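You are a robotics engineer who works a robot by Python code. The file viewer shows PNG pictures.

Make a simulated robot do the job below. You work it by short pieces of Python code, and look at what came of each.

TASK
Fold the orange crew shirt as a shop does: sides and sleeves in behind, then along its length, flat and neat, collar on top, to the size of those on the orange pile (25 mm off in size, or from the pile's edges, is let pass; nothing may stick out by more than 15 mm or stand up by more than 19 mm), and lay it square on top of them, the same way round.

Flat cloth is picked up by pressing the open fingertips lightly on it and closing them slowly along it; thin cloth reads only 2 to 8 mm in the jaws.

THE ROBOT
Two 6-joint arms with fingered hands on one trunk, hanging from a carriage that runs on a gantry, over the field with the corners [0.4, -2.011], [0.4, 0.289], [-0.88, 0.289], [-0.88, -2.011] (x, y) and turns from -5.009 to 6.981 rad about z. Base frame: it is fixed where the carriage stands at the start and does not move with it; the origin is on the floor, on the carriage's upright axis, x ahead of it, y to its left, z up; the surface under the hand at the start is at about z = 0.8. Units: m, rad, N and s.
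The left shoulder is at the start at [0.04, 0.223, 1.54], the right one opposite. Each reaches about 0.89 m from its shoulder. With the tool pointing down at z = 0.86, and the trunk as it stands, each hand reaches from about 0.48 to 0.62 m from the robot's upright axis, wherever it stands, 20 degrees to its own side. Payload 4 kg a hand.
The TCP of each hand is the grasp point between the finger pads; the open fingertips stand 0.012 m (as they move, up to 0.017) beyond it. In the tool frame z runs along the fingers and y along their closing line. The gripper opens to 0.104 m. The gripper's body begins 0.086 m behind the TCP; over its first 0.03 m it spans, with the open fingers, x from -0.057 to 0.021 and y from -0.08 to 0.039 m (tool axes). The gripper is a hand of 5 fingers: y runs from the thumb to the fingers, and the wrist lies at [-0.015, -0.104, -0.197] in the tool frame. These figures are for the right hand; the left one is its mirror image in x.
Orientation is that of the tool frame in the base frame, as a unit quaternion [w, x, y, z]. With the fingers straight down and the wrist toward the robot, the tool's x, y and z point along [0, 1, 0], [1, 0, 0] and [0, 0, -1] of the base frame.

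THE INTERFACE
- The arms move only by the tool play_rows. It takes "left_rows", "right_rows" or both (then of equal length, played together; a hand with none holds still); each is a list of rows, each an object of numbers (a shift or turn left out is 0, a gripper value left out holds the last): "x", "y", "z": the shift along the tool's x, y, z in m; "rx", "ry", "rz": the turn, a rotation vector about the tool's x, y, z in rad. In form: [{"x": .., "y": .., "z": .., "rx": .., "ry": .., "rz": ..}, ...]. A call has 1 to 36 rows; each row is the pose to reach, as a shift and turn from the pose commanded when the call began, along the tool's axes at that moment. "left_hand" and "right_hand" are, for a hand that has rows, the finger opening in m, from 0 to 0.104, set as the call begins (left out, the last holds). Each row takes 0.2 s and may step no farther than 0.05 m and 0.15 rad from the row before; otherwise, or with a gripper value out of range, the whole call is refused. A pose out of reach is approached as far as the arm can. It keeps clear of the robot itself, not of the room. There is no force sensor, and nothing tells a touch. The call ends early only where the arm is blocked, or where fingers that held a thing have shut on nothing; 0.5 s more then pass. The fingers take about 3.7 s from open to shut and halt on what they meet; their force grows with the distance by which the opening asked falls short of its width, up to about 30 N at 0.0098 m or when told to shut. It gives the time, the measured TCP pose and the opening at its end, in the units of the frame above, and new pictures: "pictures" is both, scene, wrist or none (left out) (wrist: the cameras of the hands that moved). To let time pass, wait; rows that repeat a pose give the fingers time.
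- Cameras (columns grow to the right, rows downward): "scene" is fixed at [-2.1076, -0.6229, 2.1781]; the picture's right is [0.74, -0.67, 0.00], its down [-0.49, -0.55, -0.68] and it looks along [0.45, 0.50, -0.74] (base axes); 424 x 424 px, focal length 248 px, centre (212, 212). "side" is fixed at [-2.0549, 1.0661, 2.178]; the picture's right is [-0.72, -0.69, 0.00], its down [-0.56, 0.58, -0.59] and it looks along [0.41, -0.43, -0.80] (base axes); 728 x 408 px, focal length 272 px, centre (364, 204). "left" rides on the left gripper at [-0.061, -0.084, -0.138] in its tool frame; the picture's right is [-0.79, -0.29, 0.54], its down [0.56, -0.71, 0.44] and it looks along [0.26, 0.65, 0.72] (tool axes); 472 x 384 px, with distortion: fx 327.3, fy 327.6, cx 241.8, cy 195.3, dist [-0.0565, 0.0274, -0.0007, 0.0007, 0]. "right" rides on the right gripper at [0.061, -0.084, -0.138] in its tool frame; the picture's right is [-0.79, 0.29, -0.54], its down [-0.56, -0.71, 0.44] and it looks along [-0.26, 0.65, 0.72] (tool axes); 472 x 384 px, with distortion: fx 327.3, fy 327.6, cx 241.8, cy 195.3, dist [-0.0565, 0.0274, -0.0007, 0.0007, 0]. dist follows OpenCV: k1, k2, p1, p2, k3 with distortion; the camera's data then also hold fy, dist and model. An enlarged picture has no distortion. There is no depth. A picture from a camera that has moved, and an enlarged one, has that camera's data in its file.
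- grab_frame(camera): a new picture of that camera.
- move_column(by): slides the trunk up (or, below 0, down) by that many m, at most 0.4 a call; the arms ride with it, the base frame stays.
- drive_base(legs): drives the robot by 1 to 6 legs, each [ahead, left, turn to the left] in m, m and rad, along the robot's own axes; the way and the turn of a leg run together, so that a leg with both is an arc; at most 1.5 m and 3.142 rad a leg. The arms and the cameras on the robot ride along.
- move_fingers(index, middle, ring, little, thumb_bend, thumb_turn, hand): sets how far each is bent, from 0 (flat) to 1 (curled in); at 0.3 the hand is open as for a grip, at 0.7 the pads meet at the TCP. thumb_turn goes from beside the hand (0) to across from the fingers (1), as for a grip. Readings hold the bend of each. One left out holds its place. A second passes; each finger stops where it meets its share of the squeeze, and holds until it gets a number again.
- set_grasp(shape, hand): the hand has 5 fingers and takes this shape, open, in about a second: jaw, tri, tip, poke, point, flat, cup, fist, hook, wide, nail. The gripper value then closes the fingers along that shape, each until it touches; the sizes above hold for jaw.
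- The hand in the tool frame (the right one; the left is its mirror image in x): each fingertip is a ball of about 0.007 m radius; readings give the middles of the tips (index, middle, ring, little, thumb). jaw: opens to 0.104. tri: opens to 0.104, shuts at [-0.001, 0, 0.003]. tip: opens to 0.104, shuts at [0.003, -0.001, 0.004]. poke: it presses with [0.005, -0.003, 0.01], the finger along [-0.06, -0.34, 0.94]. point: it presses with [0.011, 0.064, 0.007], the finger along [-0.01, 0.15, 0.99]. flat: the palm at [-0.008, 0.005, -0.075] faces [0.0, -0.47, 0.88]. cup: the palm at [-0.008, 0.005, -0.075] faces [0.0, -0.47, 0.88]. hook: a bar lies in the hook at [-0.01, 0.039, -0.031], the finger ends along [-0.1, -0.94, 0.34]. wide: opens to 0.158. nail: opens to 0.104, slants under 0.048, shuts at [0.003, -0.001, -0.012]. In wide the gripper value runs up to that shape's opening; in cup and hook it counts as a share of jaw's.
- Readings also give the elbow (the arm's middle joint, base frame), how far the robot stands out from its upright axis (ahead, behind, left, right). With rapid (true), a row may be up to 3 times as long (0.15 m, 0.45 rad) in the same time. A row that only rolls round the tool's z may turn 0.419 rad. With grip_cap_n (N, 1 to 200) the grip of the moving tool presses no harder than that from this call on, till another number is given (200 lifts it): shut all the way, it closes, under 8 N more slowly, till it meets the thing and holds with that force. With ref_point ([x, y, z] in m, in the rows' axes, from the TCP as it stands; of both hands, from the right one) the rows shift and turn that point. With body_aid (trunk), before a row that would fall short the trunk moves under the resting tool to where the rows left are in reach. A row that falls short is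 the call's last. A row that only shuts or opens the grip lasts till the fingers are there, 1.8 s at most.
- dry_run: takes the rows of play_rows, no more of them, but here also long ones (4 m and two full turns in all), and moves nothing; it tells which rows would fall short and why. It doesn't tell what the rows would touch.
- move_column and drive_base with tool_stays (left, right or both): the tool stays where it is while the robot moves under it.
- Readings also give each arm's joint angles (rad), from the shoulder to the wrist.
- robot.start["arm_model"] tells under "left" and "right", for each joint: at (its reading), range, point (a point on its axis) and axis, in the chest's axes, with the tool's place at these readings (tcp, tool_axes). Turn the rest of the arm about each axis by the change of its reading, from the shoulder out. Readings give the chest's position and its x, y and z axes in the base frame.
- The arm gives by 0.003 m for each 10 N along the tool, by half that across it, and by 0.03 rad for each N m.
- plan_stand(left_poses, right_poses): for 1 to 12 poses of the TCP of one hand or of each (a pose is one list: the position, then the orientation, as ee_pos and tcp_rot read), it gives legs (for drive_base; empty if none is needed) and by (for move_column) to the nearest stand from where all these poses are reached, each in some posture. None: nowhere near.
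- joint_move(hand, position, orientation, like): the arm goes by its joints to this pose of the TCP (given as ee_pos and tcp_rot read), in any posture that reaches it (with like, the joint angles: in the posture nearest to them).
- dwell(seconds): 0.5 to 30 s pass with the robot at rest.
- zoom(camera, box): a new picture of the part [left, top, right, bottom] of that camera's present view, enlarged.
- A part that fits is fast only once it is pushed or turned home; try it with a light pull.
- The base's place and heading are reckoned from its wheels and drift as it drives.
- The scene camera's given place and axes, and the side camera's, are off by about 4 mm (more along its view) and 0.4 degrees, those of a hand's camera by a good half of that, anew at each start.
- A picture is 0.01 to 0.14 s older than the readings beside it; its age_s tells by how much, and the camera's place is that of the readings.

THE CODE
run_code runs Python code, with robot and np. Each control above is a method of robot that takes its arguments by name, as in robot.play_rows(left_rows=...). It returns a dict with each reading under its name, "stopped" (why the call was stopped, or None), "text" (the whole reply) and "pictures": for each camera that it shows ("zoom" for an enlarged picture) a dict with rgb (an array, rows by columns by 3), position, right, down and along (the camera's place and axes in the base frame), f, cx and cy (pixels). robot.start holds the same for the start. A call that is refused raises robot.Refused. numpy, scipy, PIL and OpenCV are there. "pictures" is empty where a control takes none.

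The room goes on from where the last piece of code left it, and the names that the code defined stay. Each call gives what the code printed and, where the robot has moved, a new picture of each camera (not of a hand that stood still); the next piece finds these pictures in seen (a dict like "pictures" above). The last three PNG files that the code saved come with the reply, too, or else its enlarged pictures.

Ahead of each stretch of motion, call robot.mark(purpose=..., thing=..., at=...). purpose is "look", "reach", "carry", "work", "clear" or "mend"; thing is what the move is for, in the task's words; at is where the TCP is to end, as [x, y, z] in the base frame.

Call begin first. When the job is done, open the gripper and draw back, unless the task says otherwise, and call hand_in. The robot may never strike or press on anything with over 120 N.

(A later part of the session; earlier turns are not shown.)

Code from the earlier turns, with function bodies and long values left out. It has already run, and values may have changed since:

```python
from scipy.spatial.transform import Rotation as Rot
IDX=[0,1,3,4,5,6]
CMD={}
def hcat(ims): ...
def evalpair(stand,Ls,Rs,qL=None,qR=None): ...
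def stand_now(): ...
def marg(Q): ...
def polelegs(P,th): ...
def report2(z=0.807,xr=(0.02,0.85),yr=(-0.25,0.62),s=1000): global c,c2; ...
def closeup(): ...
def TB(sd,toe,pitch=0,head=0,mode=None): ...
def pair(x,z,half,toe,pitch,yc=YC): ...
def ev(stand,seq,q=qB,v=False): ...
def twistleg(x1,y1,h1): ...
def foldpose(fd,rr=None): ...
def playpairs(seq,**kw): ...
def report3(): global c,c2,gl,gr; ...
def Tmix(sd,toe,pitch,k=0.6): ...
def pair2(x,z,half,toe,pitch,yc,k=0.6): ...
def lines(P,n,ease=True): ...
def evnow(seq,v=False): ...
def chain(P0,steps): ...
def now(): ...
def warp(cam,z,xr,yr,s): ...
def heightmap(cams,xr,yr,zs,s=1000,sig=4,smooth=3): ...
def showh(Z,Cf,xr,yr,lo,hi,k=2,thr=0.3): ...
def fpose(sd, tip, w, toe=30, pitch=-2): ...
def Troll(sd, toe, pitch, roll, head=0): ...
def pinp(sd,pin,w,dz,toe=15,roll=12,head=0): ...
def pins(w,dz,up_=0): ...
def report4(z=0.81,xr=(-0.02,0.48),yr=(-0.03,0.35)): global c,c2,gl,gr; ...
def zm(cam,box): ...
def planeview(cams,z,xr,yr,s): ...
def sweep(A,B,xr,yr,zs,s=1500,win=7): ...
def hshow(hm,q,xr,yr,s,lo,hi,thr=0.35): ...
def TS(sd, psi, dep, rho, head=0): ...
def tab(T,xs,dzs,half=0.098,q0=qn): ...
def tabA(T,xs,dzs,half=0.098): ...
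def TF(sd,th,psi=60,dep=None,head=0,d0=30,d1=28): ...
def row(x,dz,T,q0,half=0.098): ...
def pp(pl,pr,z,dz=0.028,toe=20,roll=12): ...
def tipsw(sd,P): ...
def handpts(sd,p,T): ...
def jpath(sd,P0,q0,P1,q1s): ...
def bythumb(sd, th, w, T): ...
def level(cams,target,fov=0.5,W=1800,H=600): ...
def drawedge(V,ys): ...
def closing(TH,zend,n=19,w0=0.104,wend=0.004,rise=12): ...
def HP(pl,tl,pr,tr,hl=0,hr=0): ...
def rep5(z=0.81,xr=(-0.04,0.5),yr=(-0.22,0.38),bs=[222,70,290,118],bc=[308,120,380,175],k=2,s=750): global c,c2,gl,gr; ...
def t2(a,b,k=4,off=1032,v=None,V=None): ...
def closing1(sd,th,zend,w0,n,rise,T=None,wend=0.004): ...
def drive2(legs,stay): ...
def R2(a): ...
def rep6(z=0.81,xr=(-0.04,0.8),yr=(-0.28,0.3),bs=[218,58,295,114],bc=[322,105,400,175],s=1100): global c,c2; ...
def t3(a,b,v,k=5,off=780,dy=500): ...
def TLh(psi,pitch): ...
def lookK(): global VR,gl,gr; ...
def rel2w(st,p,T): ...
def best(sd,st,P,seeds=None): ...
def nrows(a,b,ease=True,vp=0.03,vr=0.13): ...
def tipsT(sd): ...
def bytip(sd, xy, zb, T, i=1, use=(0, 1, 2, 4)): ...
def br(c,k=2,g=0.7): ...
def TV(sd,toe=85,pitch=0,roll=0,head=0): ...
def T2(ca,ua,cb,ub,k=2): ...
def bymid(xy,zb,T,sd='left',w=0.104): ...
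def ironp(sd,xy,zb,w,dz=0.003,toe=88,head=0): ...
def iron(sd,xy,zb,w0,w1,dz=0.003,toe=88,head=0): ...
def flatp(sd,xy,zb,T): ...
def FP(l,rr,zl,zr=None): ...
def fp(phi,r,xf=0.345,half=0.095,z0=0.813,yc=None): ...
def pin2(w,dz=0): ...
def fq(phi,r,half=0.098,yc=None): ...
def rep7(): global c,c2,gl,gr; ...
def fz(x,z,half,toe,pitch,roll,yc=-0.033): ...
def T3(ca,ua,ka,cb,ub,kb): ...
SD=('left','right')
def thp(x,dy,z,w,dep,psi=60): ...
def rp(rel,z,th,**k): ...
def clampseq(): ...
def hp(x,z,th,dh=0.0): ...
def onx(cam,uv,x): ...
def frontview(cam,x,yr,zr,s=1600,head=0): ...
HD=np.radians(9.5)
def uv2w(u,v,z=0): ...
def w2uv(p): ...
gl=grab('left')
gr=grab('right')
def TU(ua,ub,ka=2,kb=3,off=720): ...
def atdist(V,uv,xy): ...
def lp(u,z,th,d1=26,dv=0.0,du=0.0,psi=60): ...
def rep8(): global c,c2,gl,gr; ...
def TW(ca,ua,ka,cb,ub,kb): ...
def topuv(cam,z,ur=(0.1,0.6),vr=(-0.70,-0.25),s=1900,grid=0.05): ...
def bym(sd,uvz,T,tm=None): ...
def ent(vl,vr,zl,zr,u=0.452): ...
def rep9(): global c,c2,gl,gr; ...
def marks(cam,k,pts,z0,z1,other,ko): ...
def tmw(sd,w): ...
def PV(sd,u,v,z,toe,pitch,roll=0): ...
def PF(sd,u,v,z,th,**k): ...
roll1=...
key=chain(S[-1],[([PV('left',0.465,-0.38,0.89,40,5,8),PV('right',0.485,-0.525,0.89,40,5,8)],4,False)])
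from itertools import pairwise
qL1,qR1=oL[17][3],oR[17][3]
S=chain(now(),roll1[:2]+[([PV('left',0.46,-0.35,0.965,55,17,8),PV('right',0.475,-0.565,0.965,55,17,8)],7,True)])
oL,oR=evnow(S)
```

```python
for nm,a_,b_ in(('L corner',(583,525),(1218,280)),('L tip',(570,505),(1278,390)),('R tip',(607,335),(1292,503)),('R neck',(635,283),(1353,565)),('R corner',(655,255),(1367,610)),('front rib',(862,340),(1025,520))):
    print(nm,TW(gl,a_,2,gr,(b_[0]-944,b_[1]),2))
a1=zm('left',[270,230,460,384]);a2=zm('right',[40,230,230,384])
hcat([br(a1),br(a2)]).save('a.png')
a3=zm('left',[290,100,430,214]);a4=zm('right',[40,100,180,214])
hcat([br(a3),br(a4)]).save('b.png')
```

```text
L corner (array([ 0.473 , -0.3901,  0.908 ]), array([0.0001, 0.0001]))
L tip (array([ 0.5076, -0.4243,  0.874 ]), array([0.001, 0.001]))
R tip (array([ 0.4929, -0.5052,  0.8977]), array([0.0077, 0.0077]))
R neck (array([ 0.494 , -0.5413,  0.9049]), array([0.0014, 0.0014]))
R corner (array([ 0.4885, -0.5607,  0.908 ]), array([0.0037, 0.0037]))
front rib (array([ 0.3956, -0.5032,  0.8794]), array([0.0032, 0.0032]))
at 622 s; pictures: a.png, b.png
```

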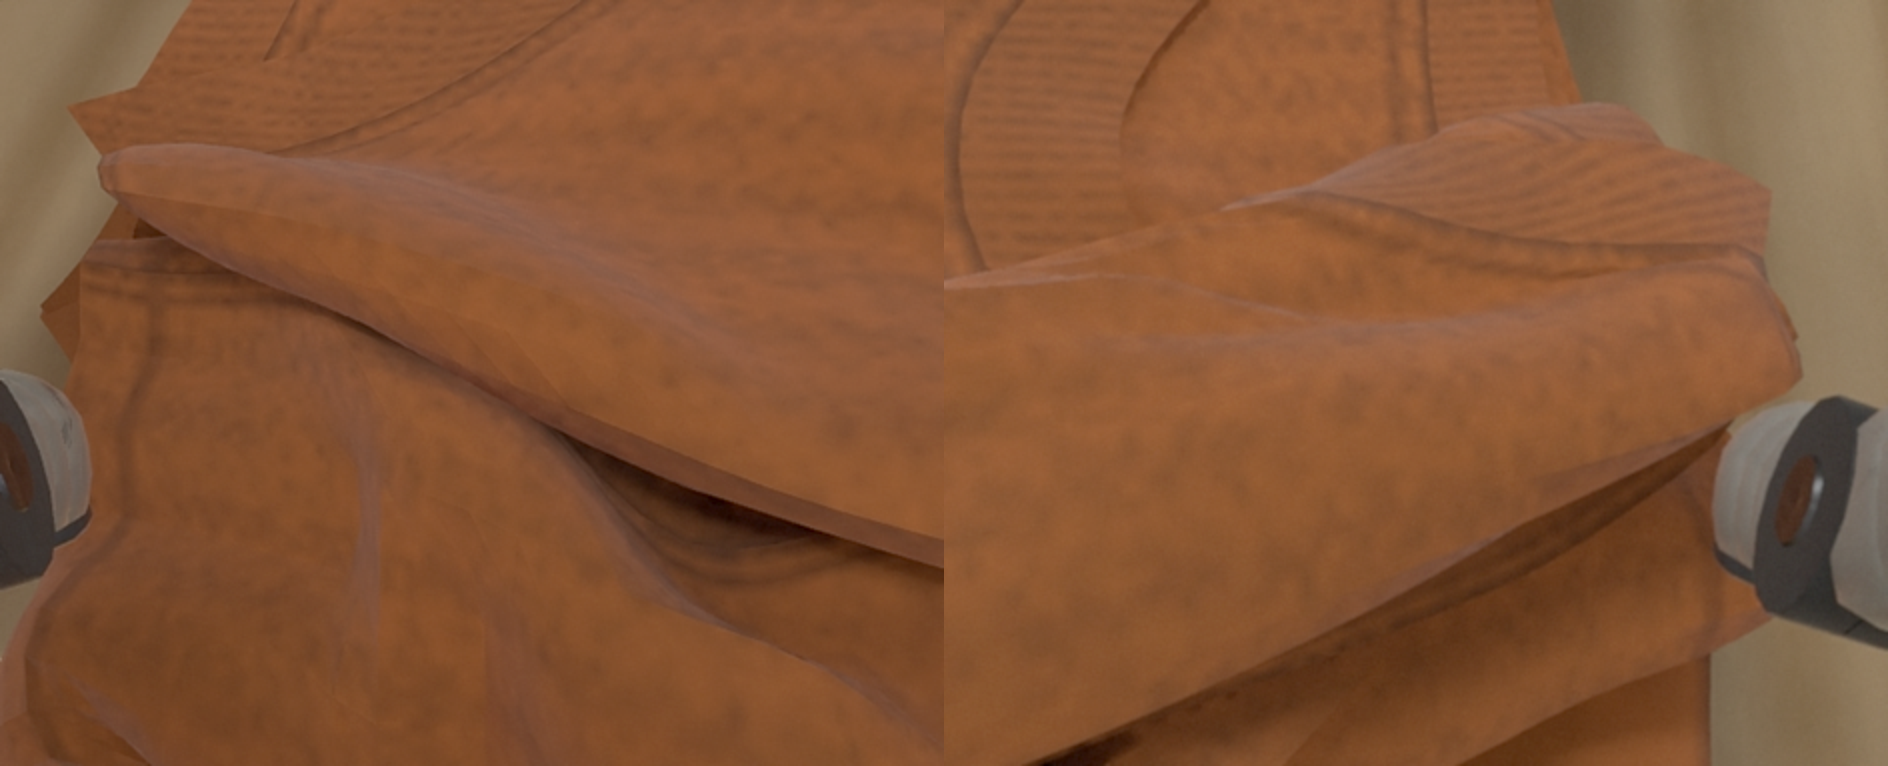

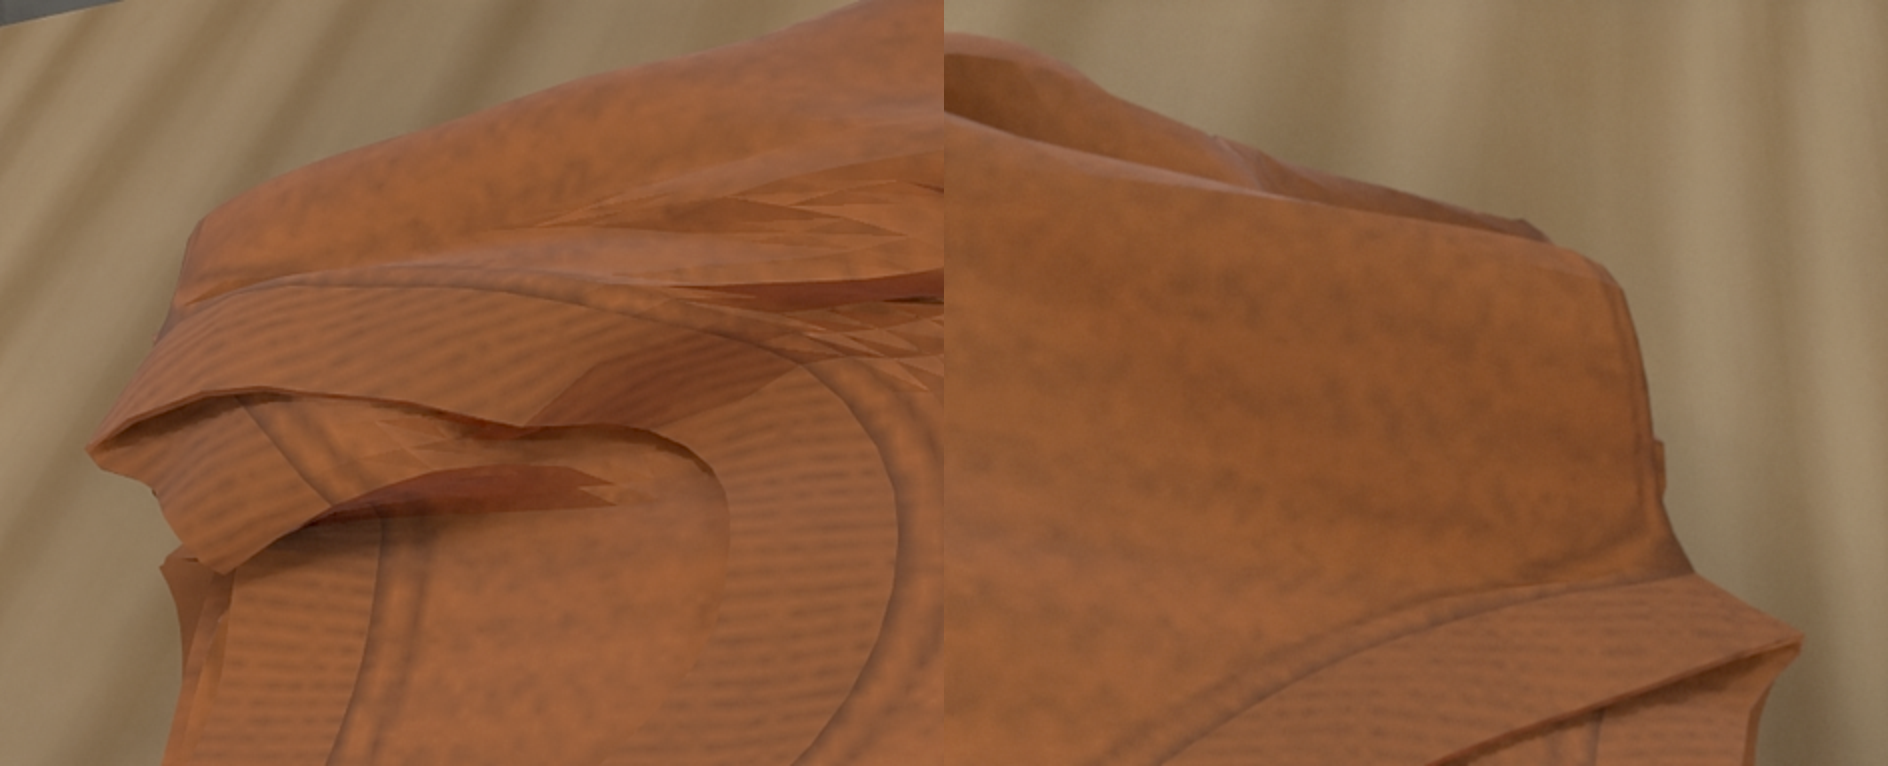

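```python
def thumbat(sd,u,v,zb,w,T):return bythumb(sd,uv2w(u,v,zb+0.007),w,T)
TL=Troll('left',85,4,0,9.5);TR=Troll('right',82,4,0,9.5)
def pinL(w,v,zb):return thumbat('left',0.452,v,zb,w,TL)
def pinR(w,v,zb):return thumbat('right',0.464,v,zb,w,TR)
A=chain(now(),[([pinL(0.038,-0.366,0.93),pinR(0.036,-0.577,0.935)],5,False),([pinL(0.038,-0.368,0.884),pinR(0.036,-0.576,0.897)],5,True)])
C=[]
for i in range(1,10):
    wl=max(0.005,0.038-0.028*max(0,0.2*i-0.05));wr=max(0.005,0.036-0.028*max(0,0.2*i-0.05));s=min(1,i/6)
    C.append([pinL(wl,-0.368-0.008*s,0.884+0.002*s),pinR(wr,-0.576+0.012*s,0.897)])
oL,oR=evnow(A+C);print(min(o[1] for o in oL),min(o[1] for o in oR))
assert min(o[2] for o in oL+oR)>0.04 and max(o[0] for o in oL+oR)<0.001 and min(o[1] for o in oL+oR)>0.02
robot.mark(purpose='mend',thing='orange crew shirt, shoulders',at=C[-1][0][0].tolist())
r=playpairs(A,lh=0.038,rh=0.036)
rep9()
```

```text
err 0.0001 margin 0.10 sv 0.111 clear 0.043
0.09659085653300137 0.09680321301846154
t 624.5 stopped None chest [-0.0088, -0.482, 1.3814] base [-0.0097, -0.4806, 0.165]
  left [ 0.5135 -0.3149  0.895 ] dev [ 0.3 -0.6 -0.4] rot [0.003 0.001 0.004] w 0.0391 bend [0.56, 0.55, 0.55, 0.55, 0.54, 1.0] tipz [0.8861 0.8857 0.89   0.9014 0.8835]
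  right [ 0.552  -0.4662  0.9082] dev [-0.  -0.4 -0.1] rot [-0.002 -0.001  0.002] w 0.0363 bend [0.57, 0.56, 0.56, 0.56, 0.56, 1.0] tipz [0.8991 0.8996 0.9031 0.9149 0.8967]
at 624 s; pictures: scene, right, left, side, a.png, b.png
```

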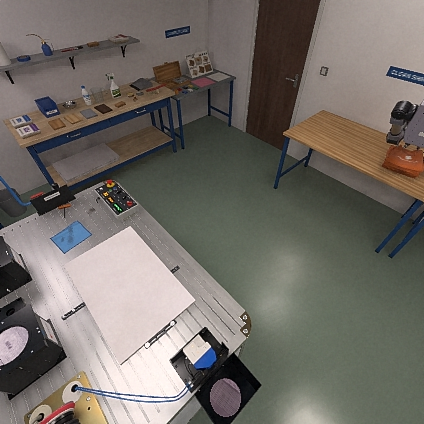

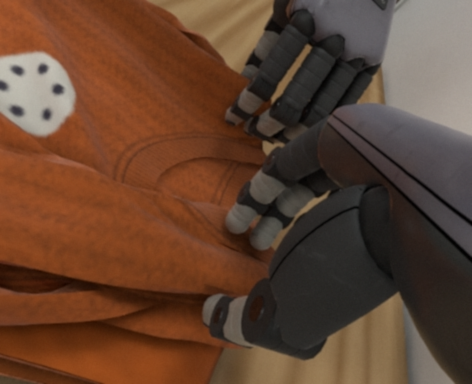

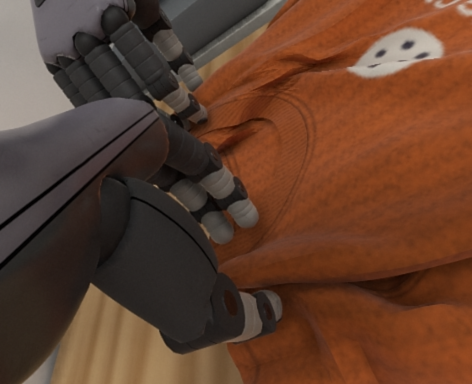

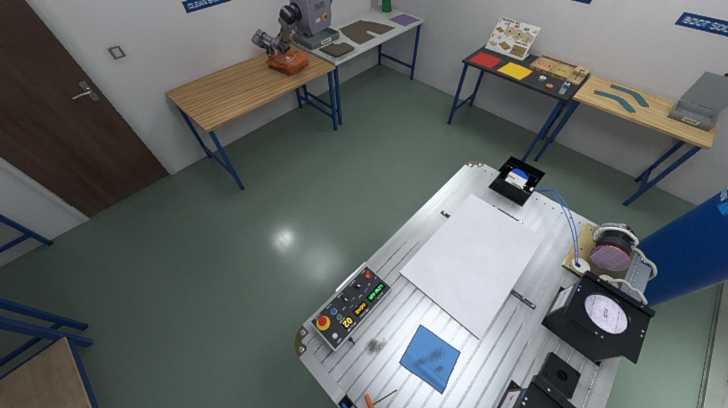

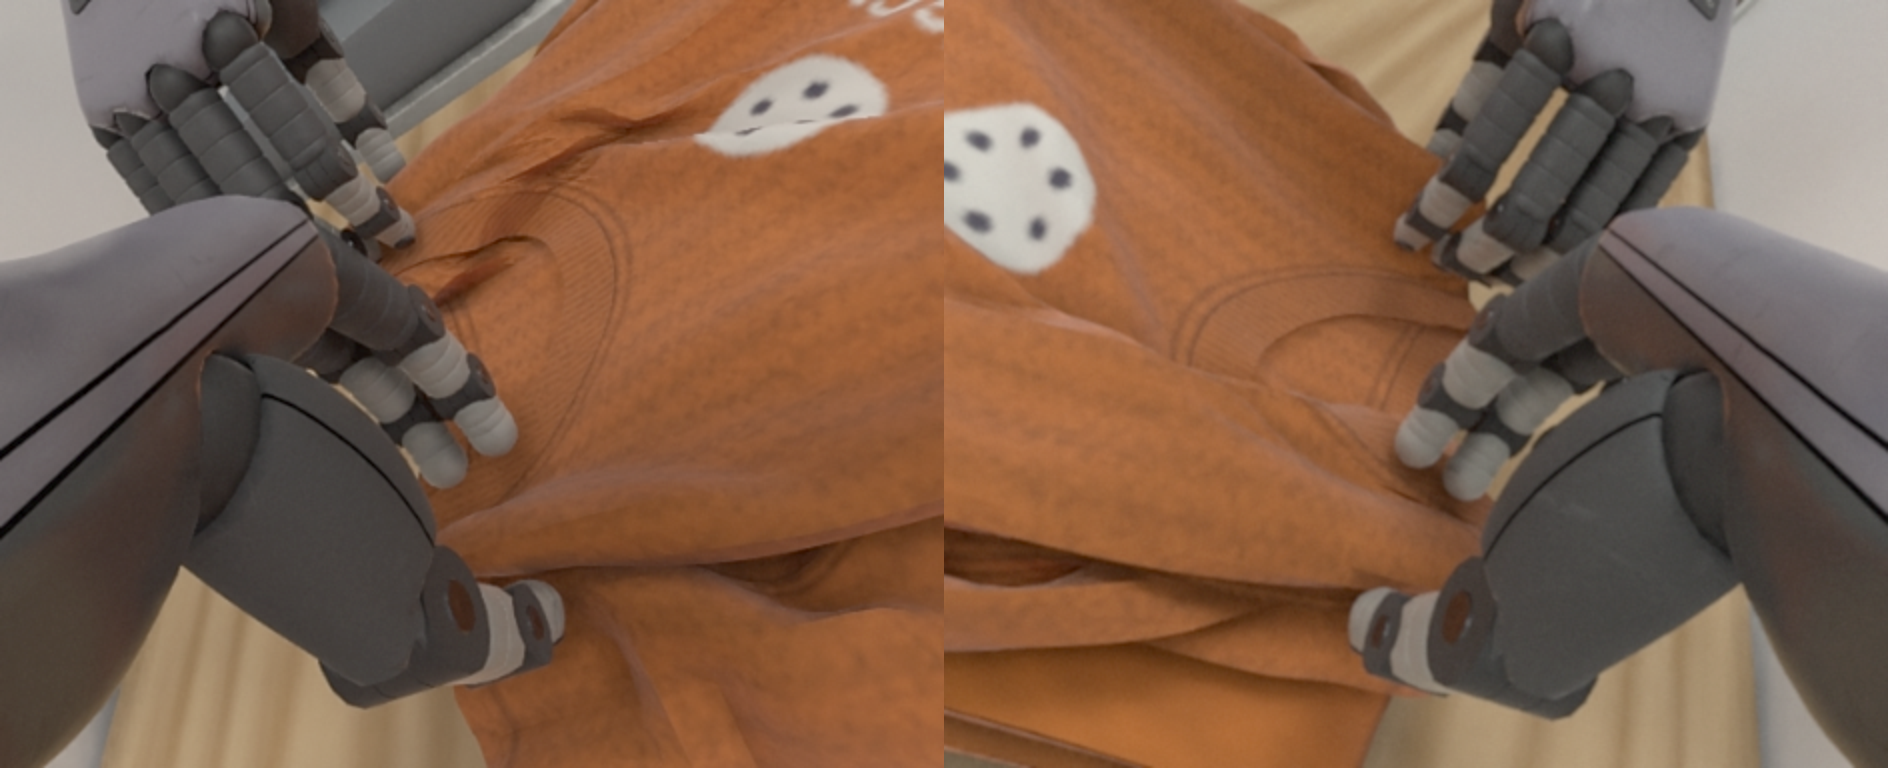

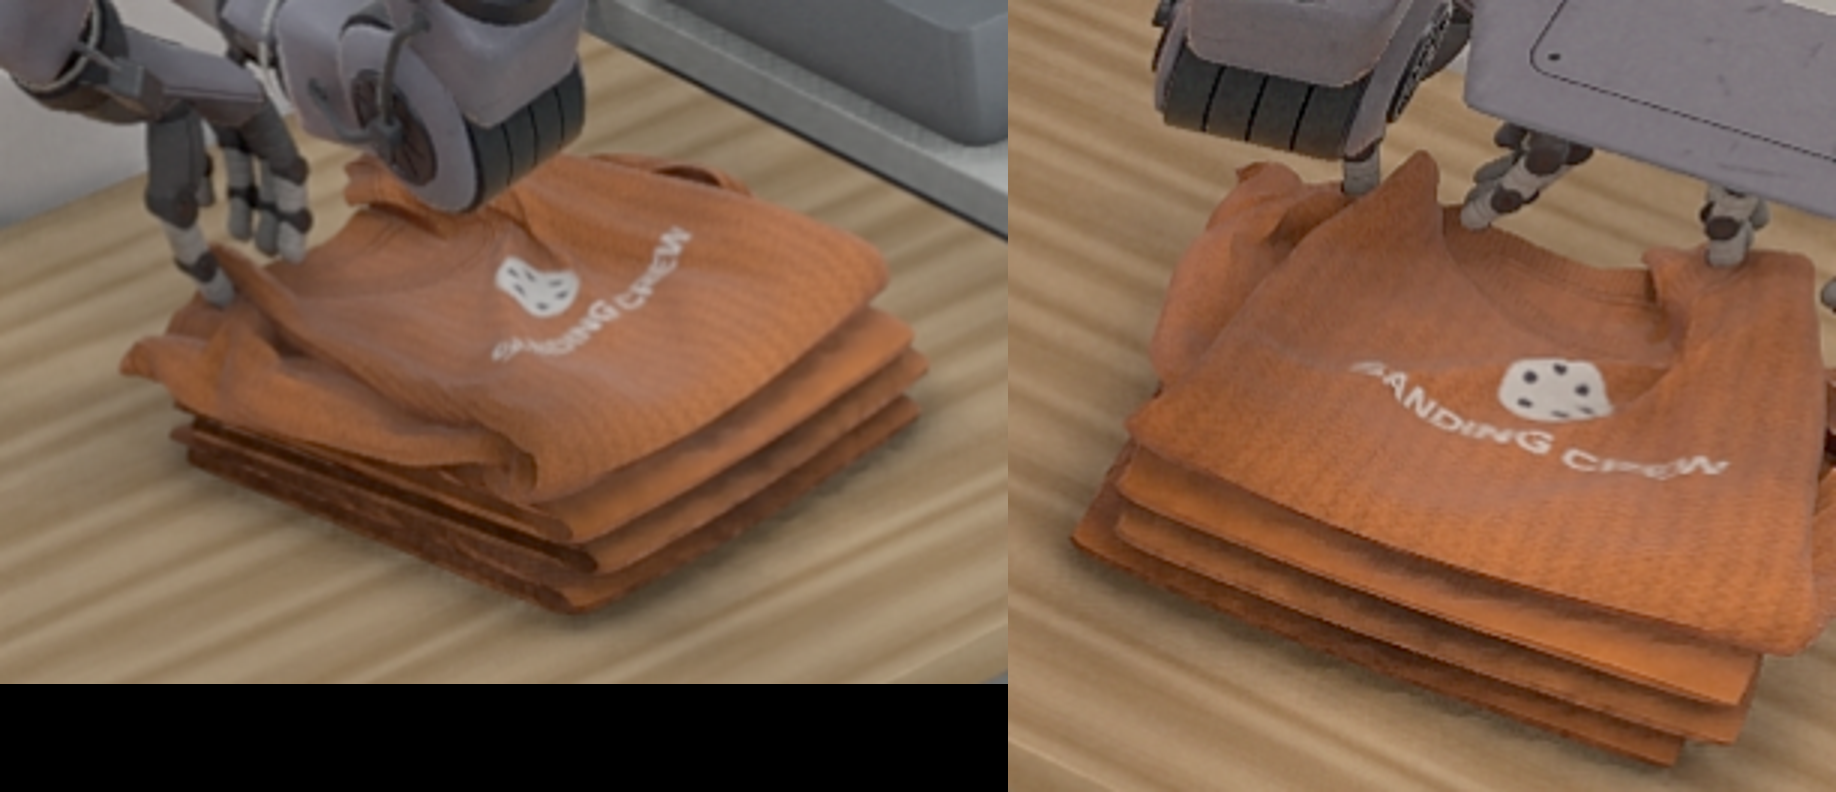

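```python
C=[]
for i in range(1,10):
    wl=max(0.005,0.038-0.028*max(0,0.2*i-0.05));wr=max(0.005,0.036-0.028*max(0,0.2*i-0.05));s=min(1,i/6)
    C.append([pinL(wl,-0.368-0.008*s,0.884+0.001*s),pinR(wr,-0.576+0.014*s,0.897-0.003*min(1,i/2))])
U=chain(C[-1],[([(C[-1][0][0]+uv2w(-0.002,-0.004,0.03),TL),(C[-1][1][0]+uv2w(-0.002,-0.002,0.03),TR)],4,True)])
oL,oR=evnow(C+U);assert min(o[2] for o in oL+oR)>0.04 and max(o[0] for o in oL+oR)<0.001 and min(o[1] for o in oL+oR)>0.02
r=playpairs(C+U,lh=0.0,rh=0.0,grip_cap_n=20)
rep9()
```

```text
err 0.0001 margin 0.10 sv 0.110 clear 0.043
t 627.5 stopped None chest [-0.0089, -0.4819, 1.3813] base [-0.0097, -0.4805, 0.165]
  left [ 0.5092 -0.3114  0.9246] dev [ 0.1 -0.9 -0.6] rot [0.003 0.001 0.004] w 0.0 bend [0.7, 0.71, 0.72, 0.72, 0.67, 1.0] tipz [0.9137 0.9131 0.9187 0.9301 0.9129]
  right [ 0.5478 -0.4695  0.9344] dev [-0.7  0.2  0.2] rot [ 0.    -0.001  0.002] w 0.0 bend [0.69, 0.71, 0.72, 0.72, 0.7, 1.0] tipz [0.9231 0.9215 0.9275 0.9393 0.9231]
at 628 s; pictures: scene, right, left, side, a.png, b.png
```

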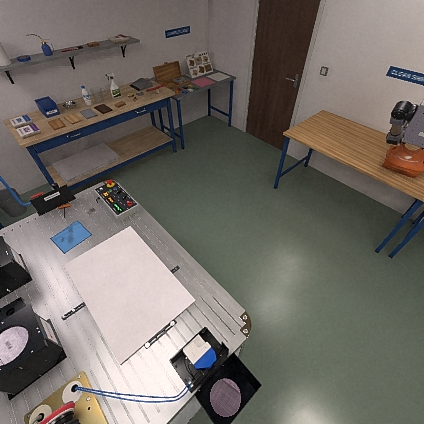

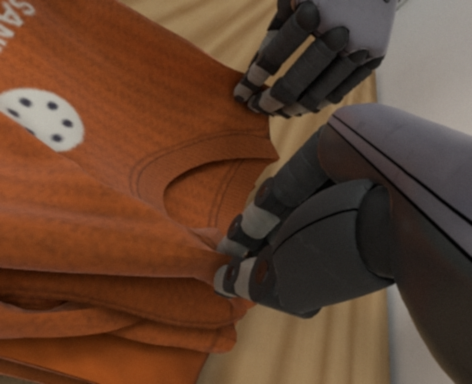

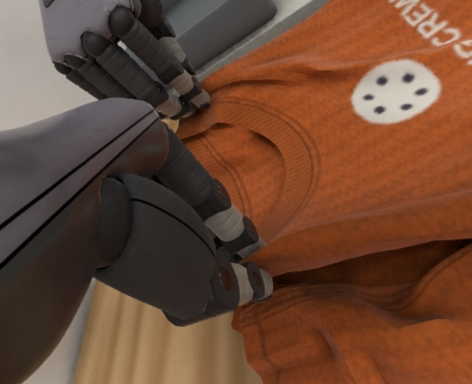

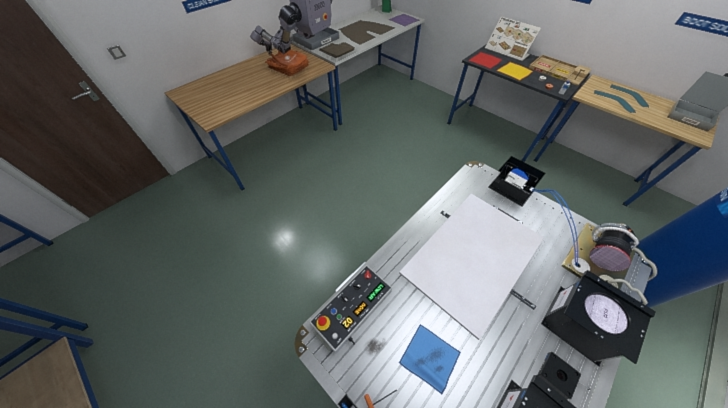

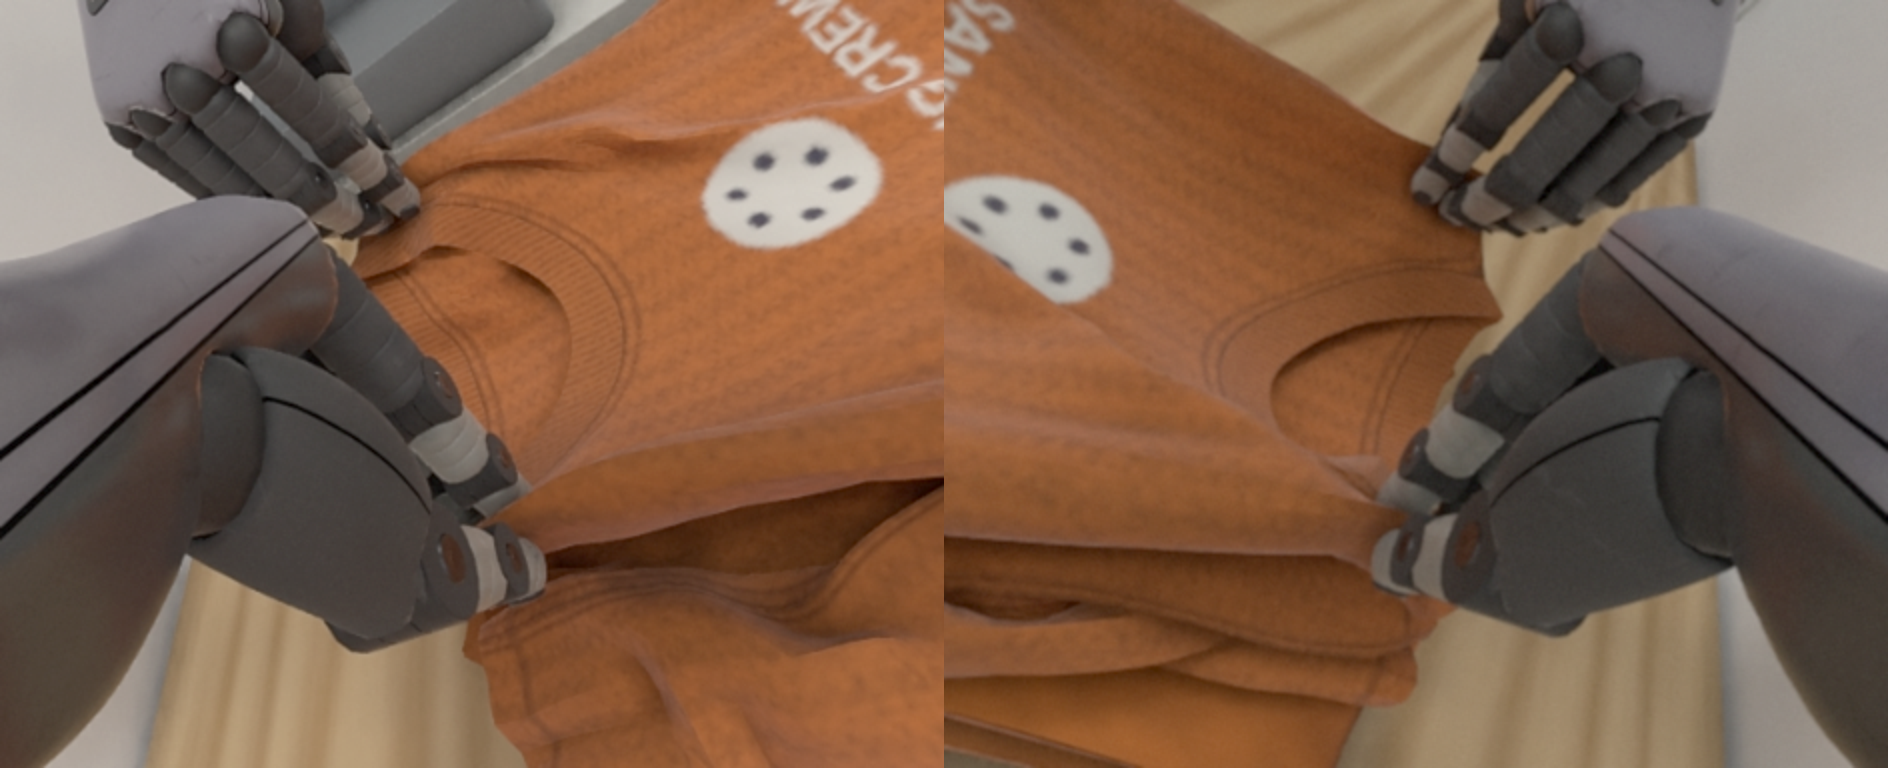

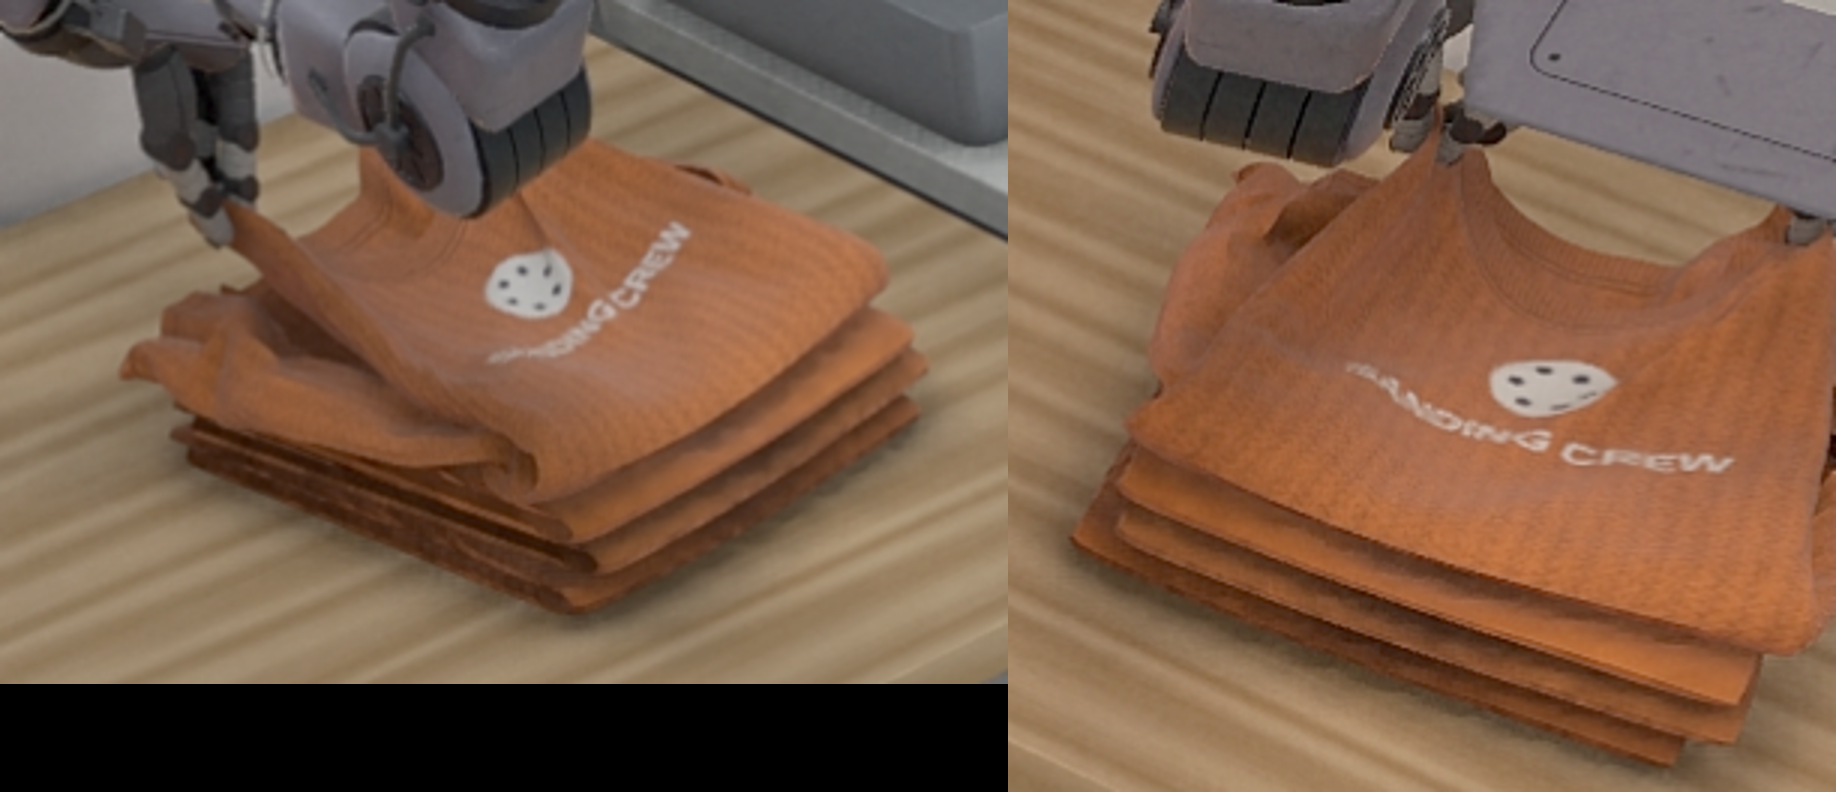

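```python
a1=zm('left',[220,180,472,384]);a2=zm('right',[0,180,252,384])
hcat([br(a1),br(a2)]).save('a.png')
hcat([topuv(g,0.878,(0.22,0.56),s=2000) for g in(gl,gr)]).save('u.png')
```

```text
at 628 s; pictures: a.png, u.png
```

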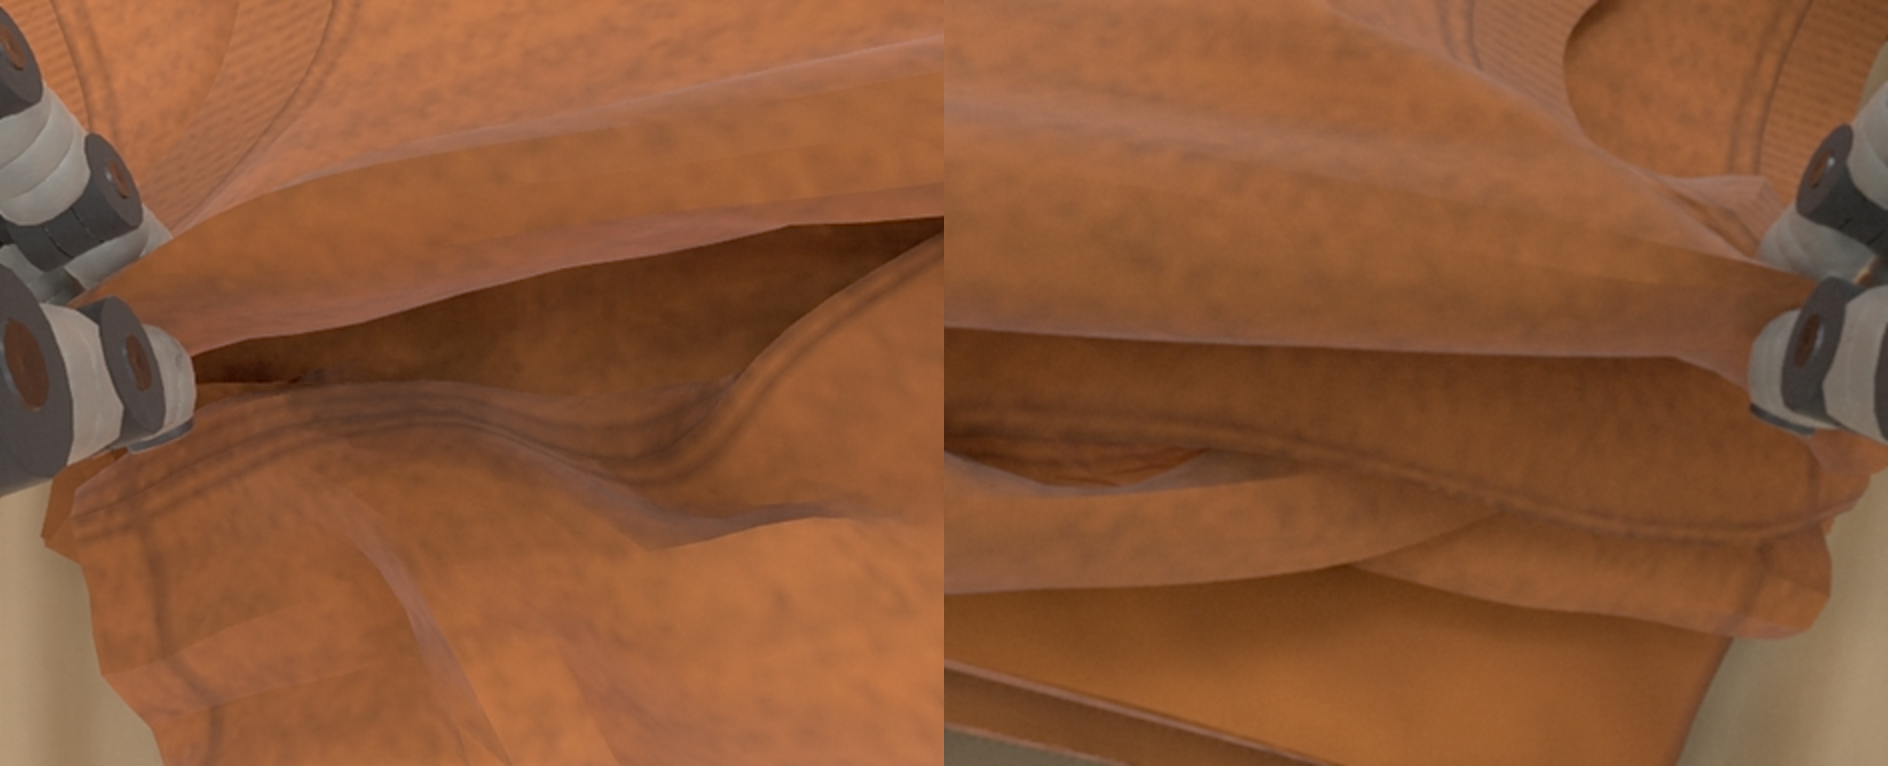

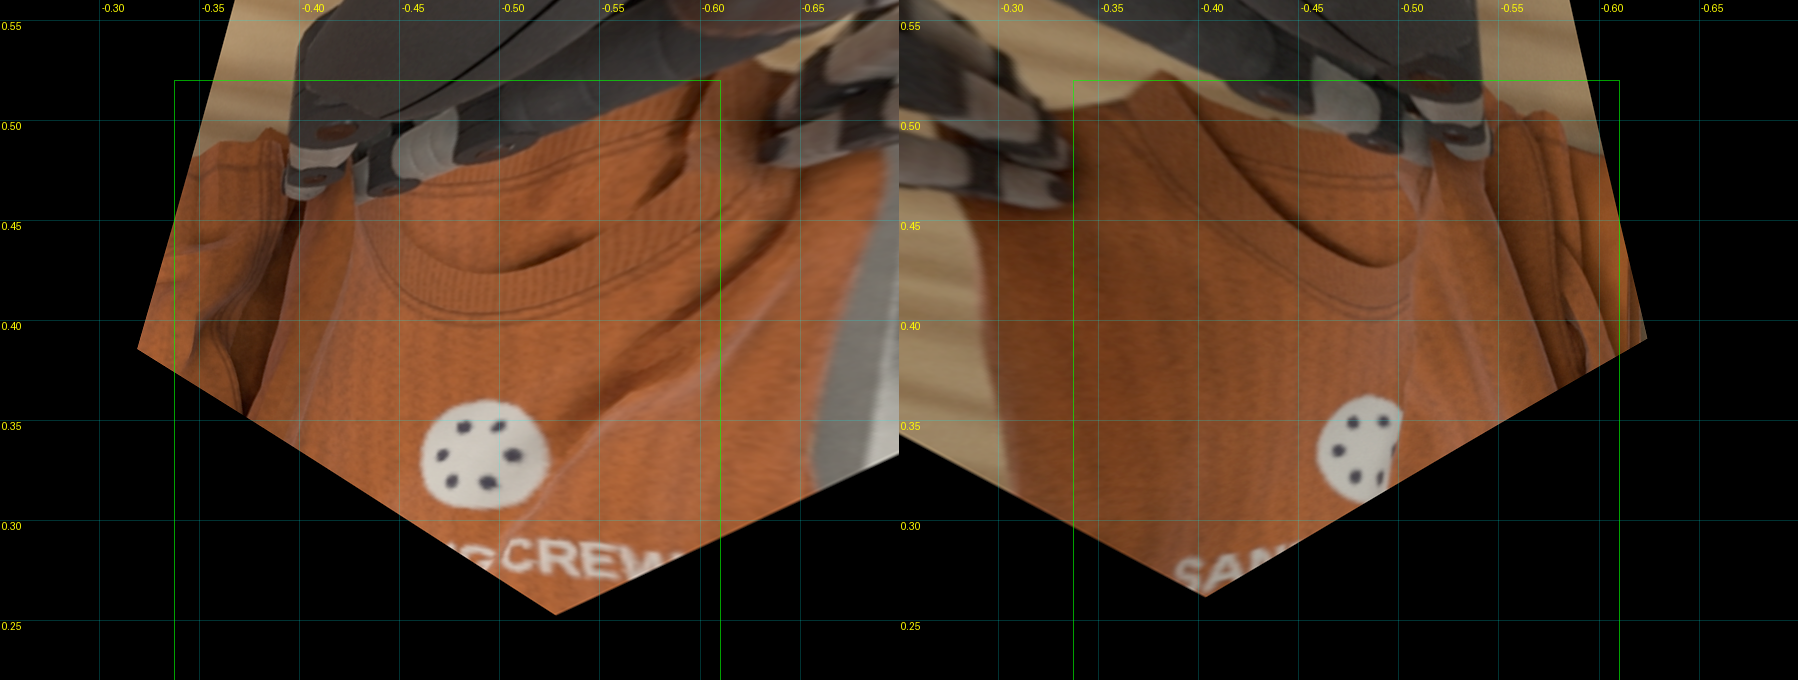

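```python
def pv2(u,z,toe,pitch,roll,vl=-0.369,vr=-0.579,du=0.010):return [PV('left',u,vl,z,toe,pitch,roll),PV('right',u+du,vr,z,toe,pitch,roll)]
print([w2uv(CMD[sd][0]).round(3) for sd in SD])
s1=chain(now(),[(pv2(0.44,0.965,84,12,-8),4,False),(pv2(0.41,1.0,80,20,-25),5,True)])
oL,oR=evnow(s1)
for ub in (-0.31,-0.34):
  for toe,pitch,roll in((80,20,-50),(70,25,-50),(60,30,-40),(85,30,-60),(50,40,-30)):
    b=uv2w(ub,-0.474);u0=0.41+(ub+0.088)
    s2=chain(pv2(u0,1.0,80,20,-25),[(pv2(u0,1.0,80,20,-25),1,False),(pv2(0.145,0.945,(80+toe)/2,(20+pitch)/2,(roll-25)/2-8),4,False),(pv2(0.125,0.895,toe,pitch,roll),4,True)])
    e,a_,b_=evalpair((b[0],b[1],HD,1.3813),[s[0] for s in s2],[s[1] for s in s2],oL[-1][3],oR[-1][3])
    T=s2[-1][0][1];print(ub,toe,pitch,roll,np.round(e,3),a_[-1][3][IDX].round(2),'toolz',w2uv(T[:,2]).round(2),'x',w2uv(T[:,0]).round(2),'low',handpts('left',*s2[-1][0])[4:,2].min().round(3))
```

```text
[array([ 0.451, -0.39 ,  0.925]), array([ 0.463, -0.554,  0.934])]
err 0.0000 margin 0.11 sv 0.108 clear 0.063
-0.31 80 20 -50 [0.    0.043 0.091 0.105] [-0.33 -0.11  1.99  0.99 -0.83 -2.02] toolz [ 0.79 -0.08 -0.6 ] x [0.59 0.37 0.72] low 0.906
-0.31 70 25 -50 [ 0.    -0.01   0.079  0.105] [-0.38 -0.19  1.99  1.01 -0.66 -2.04] toolz [ 0.81  0.01 -0.58] x [0.49 0.52 0.69] low 0.898
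-0.31 60 30 -40 [ 0.    -0.045  0.081  0.108] [-0.39 -0.22  2.    0.92 -0.63 -1.8 ] toolz [ 0.75 -0.01 -0.66] x [0.5  0.66 0.56] low 0.911
-0.31 85 30 -60 [0.    0.115 0.066 0.108] [-0.34  0.04  1.86  1.6  -0.71 -2.44] toolz [ 0.88 -0.17 -0.43] x [0.46 0.47 0.75] low 0.867
-0.31 50 40 -30 [0.    0.007 0.063 0.108] [-0.39 -0.16  1.96  1.15 -0.54 -1.73] toolz [ 0.74 -0.11 -0.66] x [0.46 0.8  0.38] low 0.909
-0.34 80 20 -50 [0.    0.055 0.093 0.105] [-0.25 -0.11  1.92  0.97 -0.83 -2.  ] toolz [ 0.79 -0.08 -0.6 ] x [0.59 0.37 0.72] low 0.906
-0.34 70 25 -50 [0.    0.003 0.08  0.105] [-0.3  -0.18  1.92  0.98 -0.66 -2.  ] toolz [ 0.81  0.01 -0.58] x [0.49 0.52 0.69] low 0.898
-0.34 60 30 -40 [ 0.    -0.031  0.082  0.108] [-0.3  -0.22  1.93  0.89 -0.63 -1.76] toolz [ 0.75 -0.01 -0.66] x [0.5  0.66 0.56] low 0.911
-0.34 85 30 -60 [0.    0.119 0.067 0.108] [-0.25  0.04  1.8   1.57 -0.71 -2.41] toolz [ 0.88 -0.17 -0.43] x [0.46 0.47 0.75] low 0.867
-0.34 50 40 -30 [0.    0.018 0.065 0.108] [-0.31 -0.16  1.9   1.1  -0.53 -1.69] toolz [ 0.74 -0.11 -0.66] x [0.46 0.8  0.38] low 0.909
at 628 s; pictures: none, as the robot has not moved
```

```python
import linecache
rep9()
```

```text
at 628 s; pictures: a.png, b.png
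```

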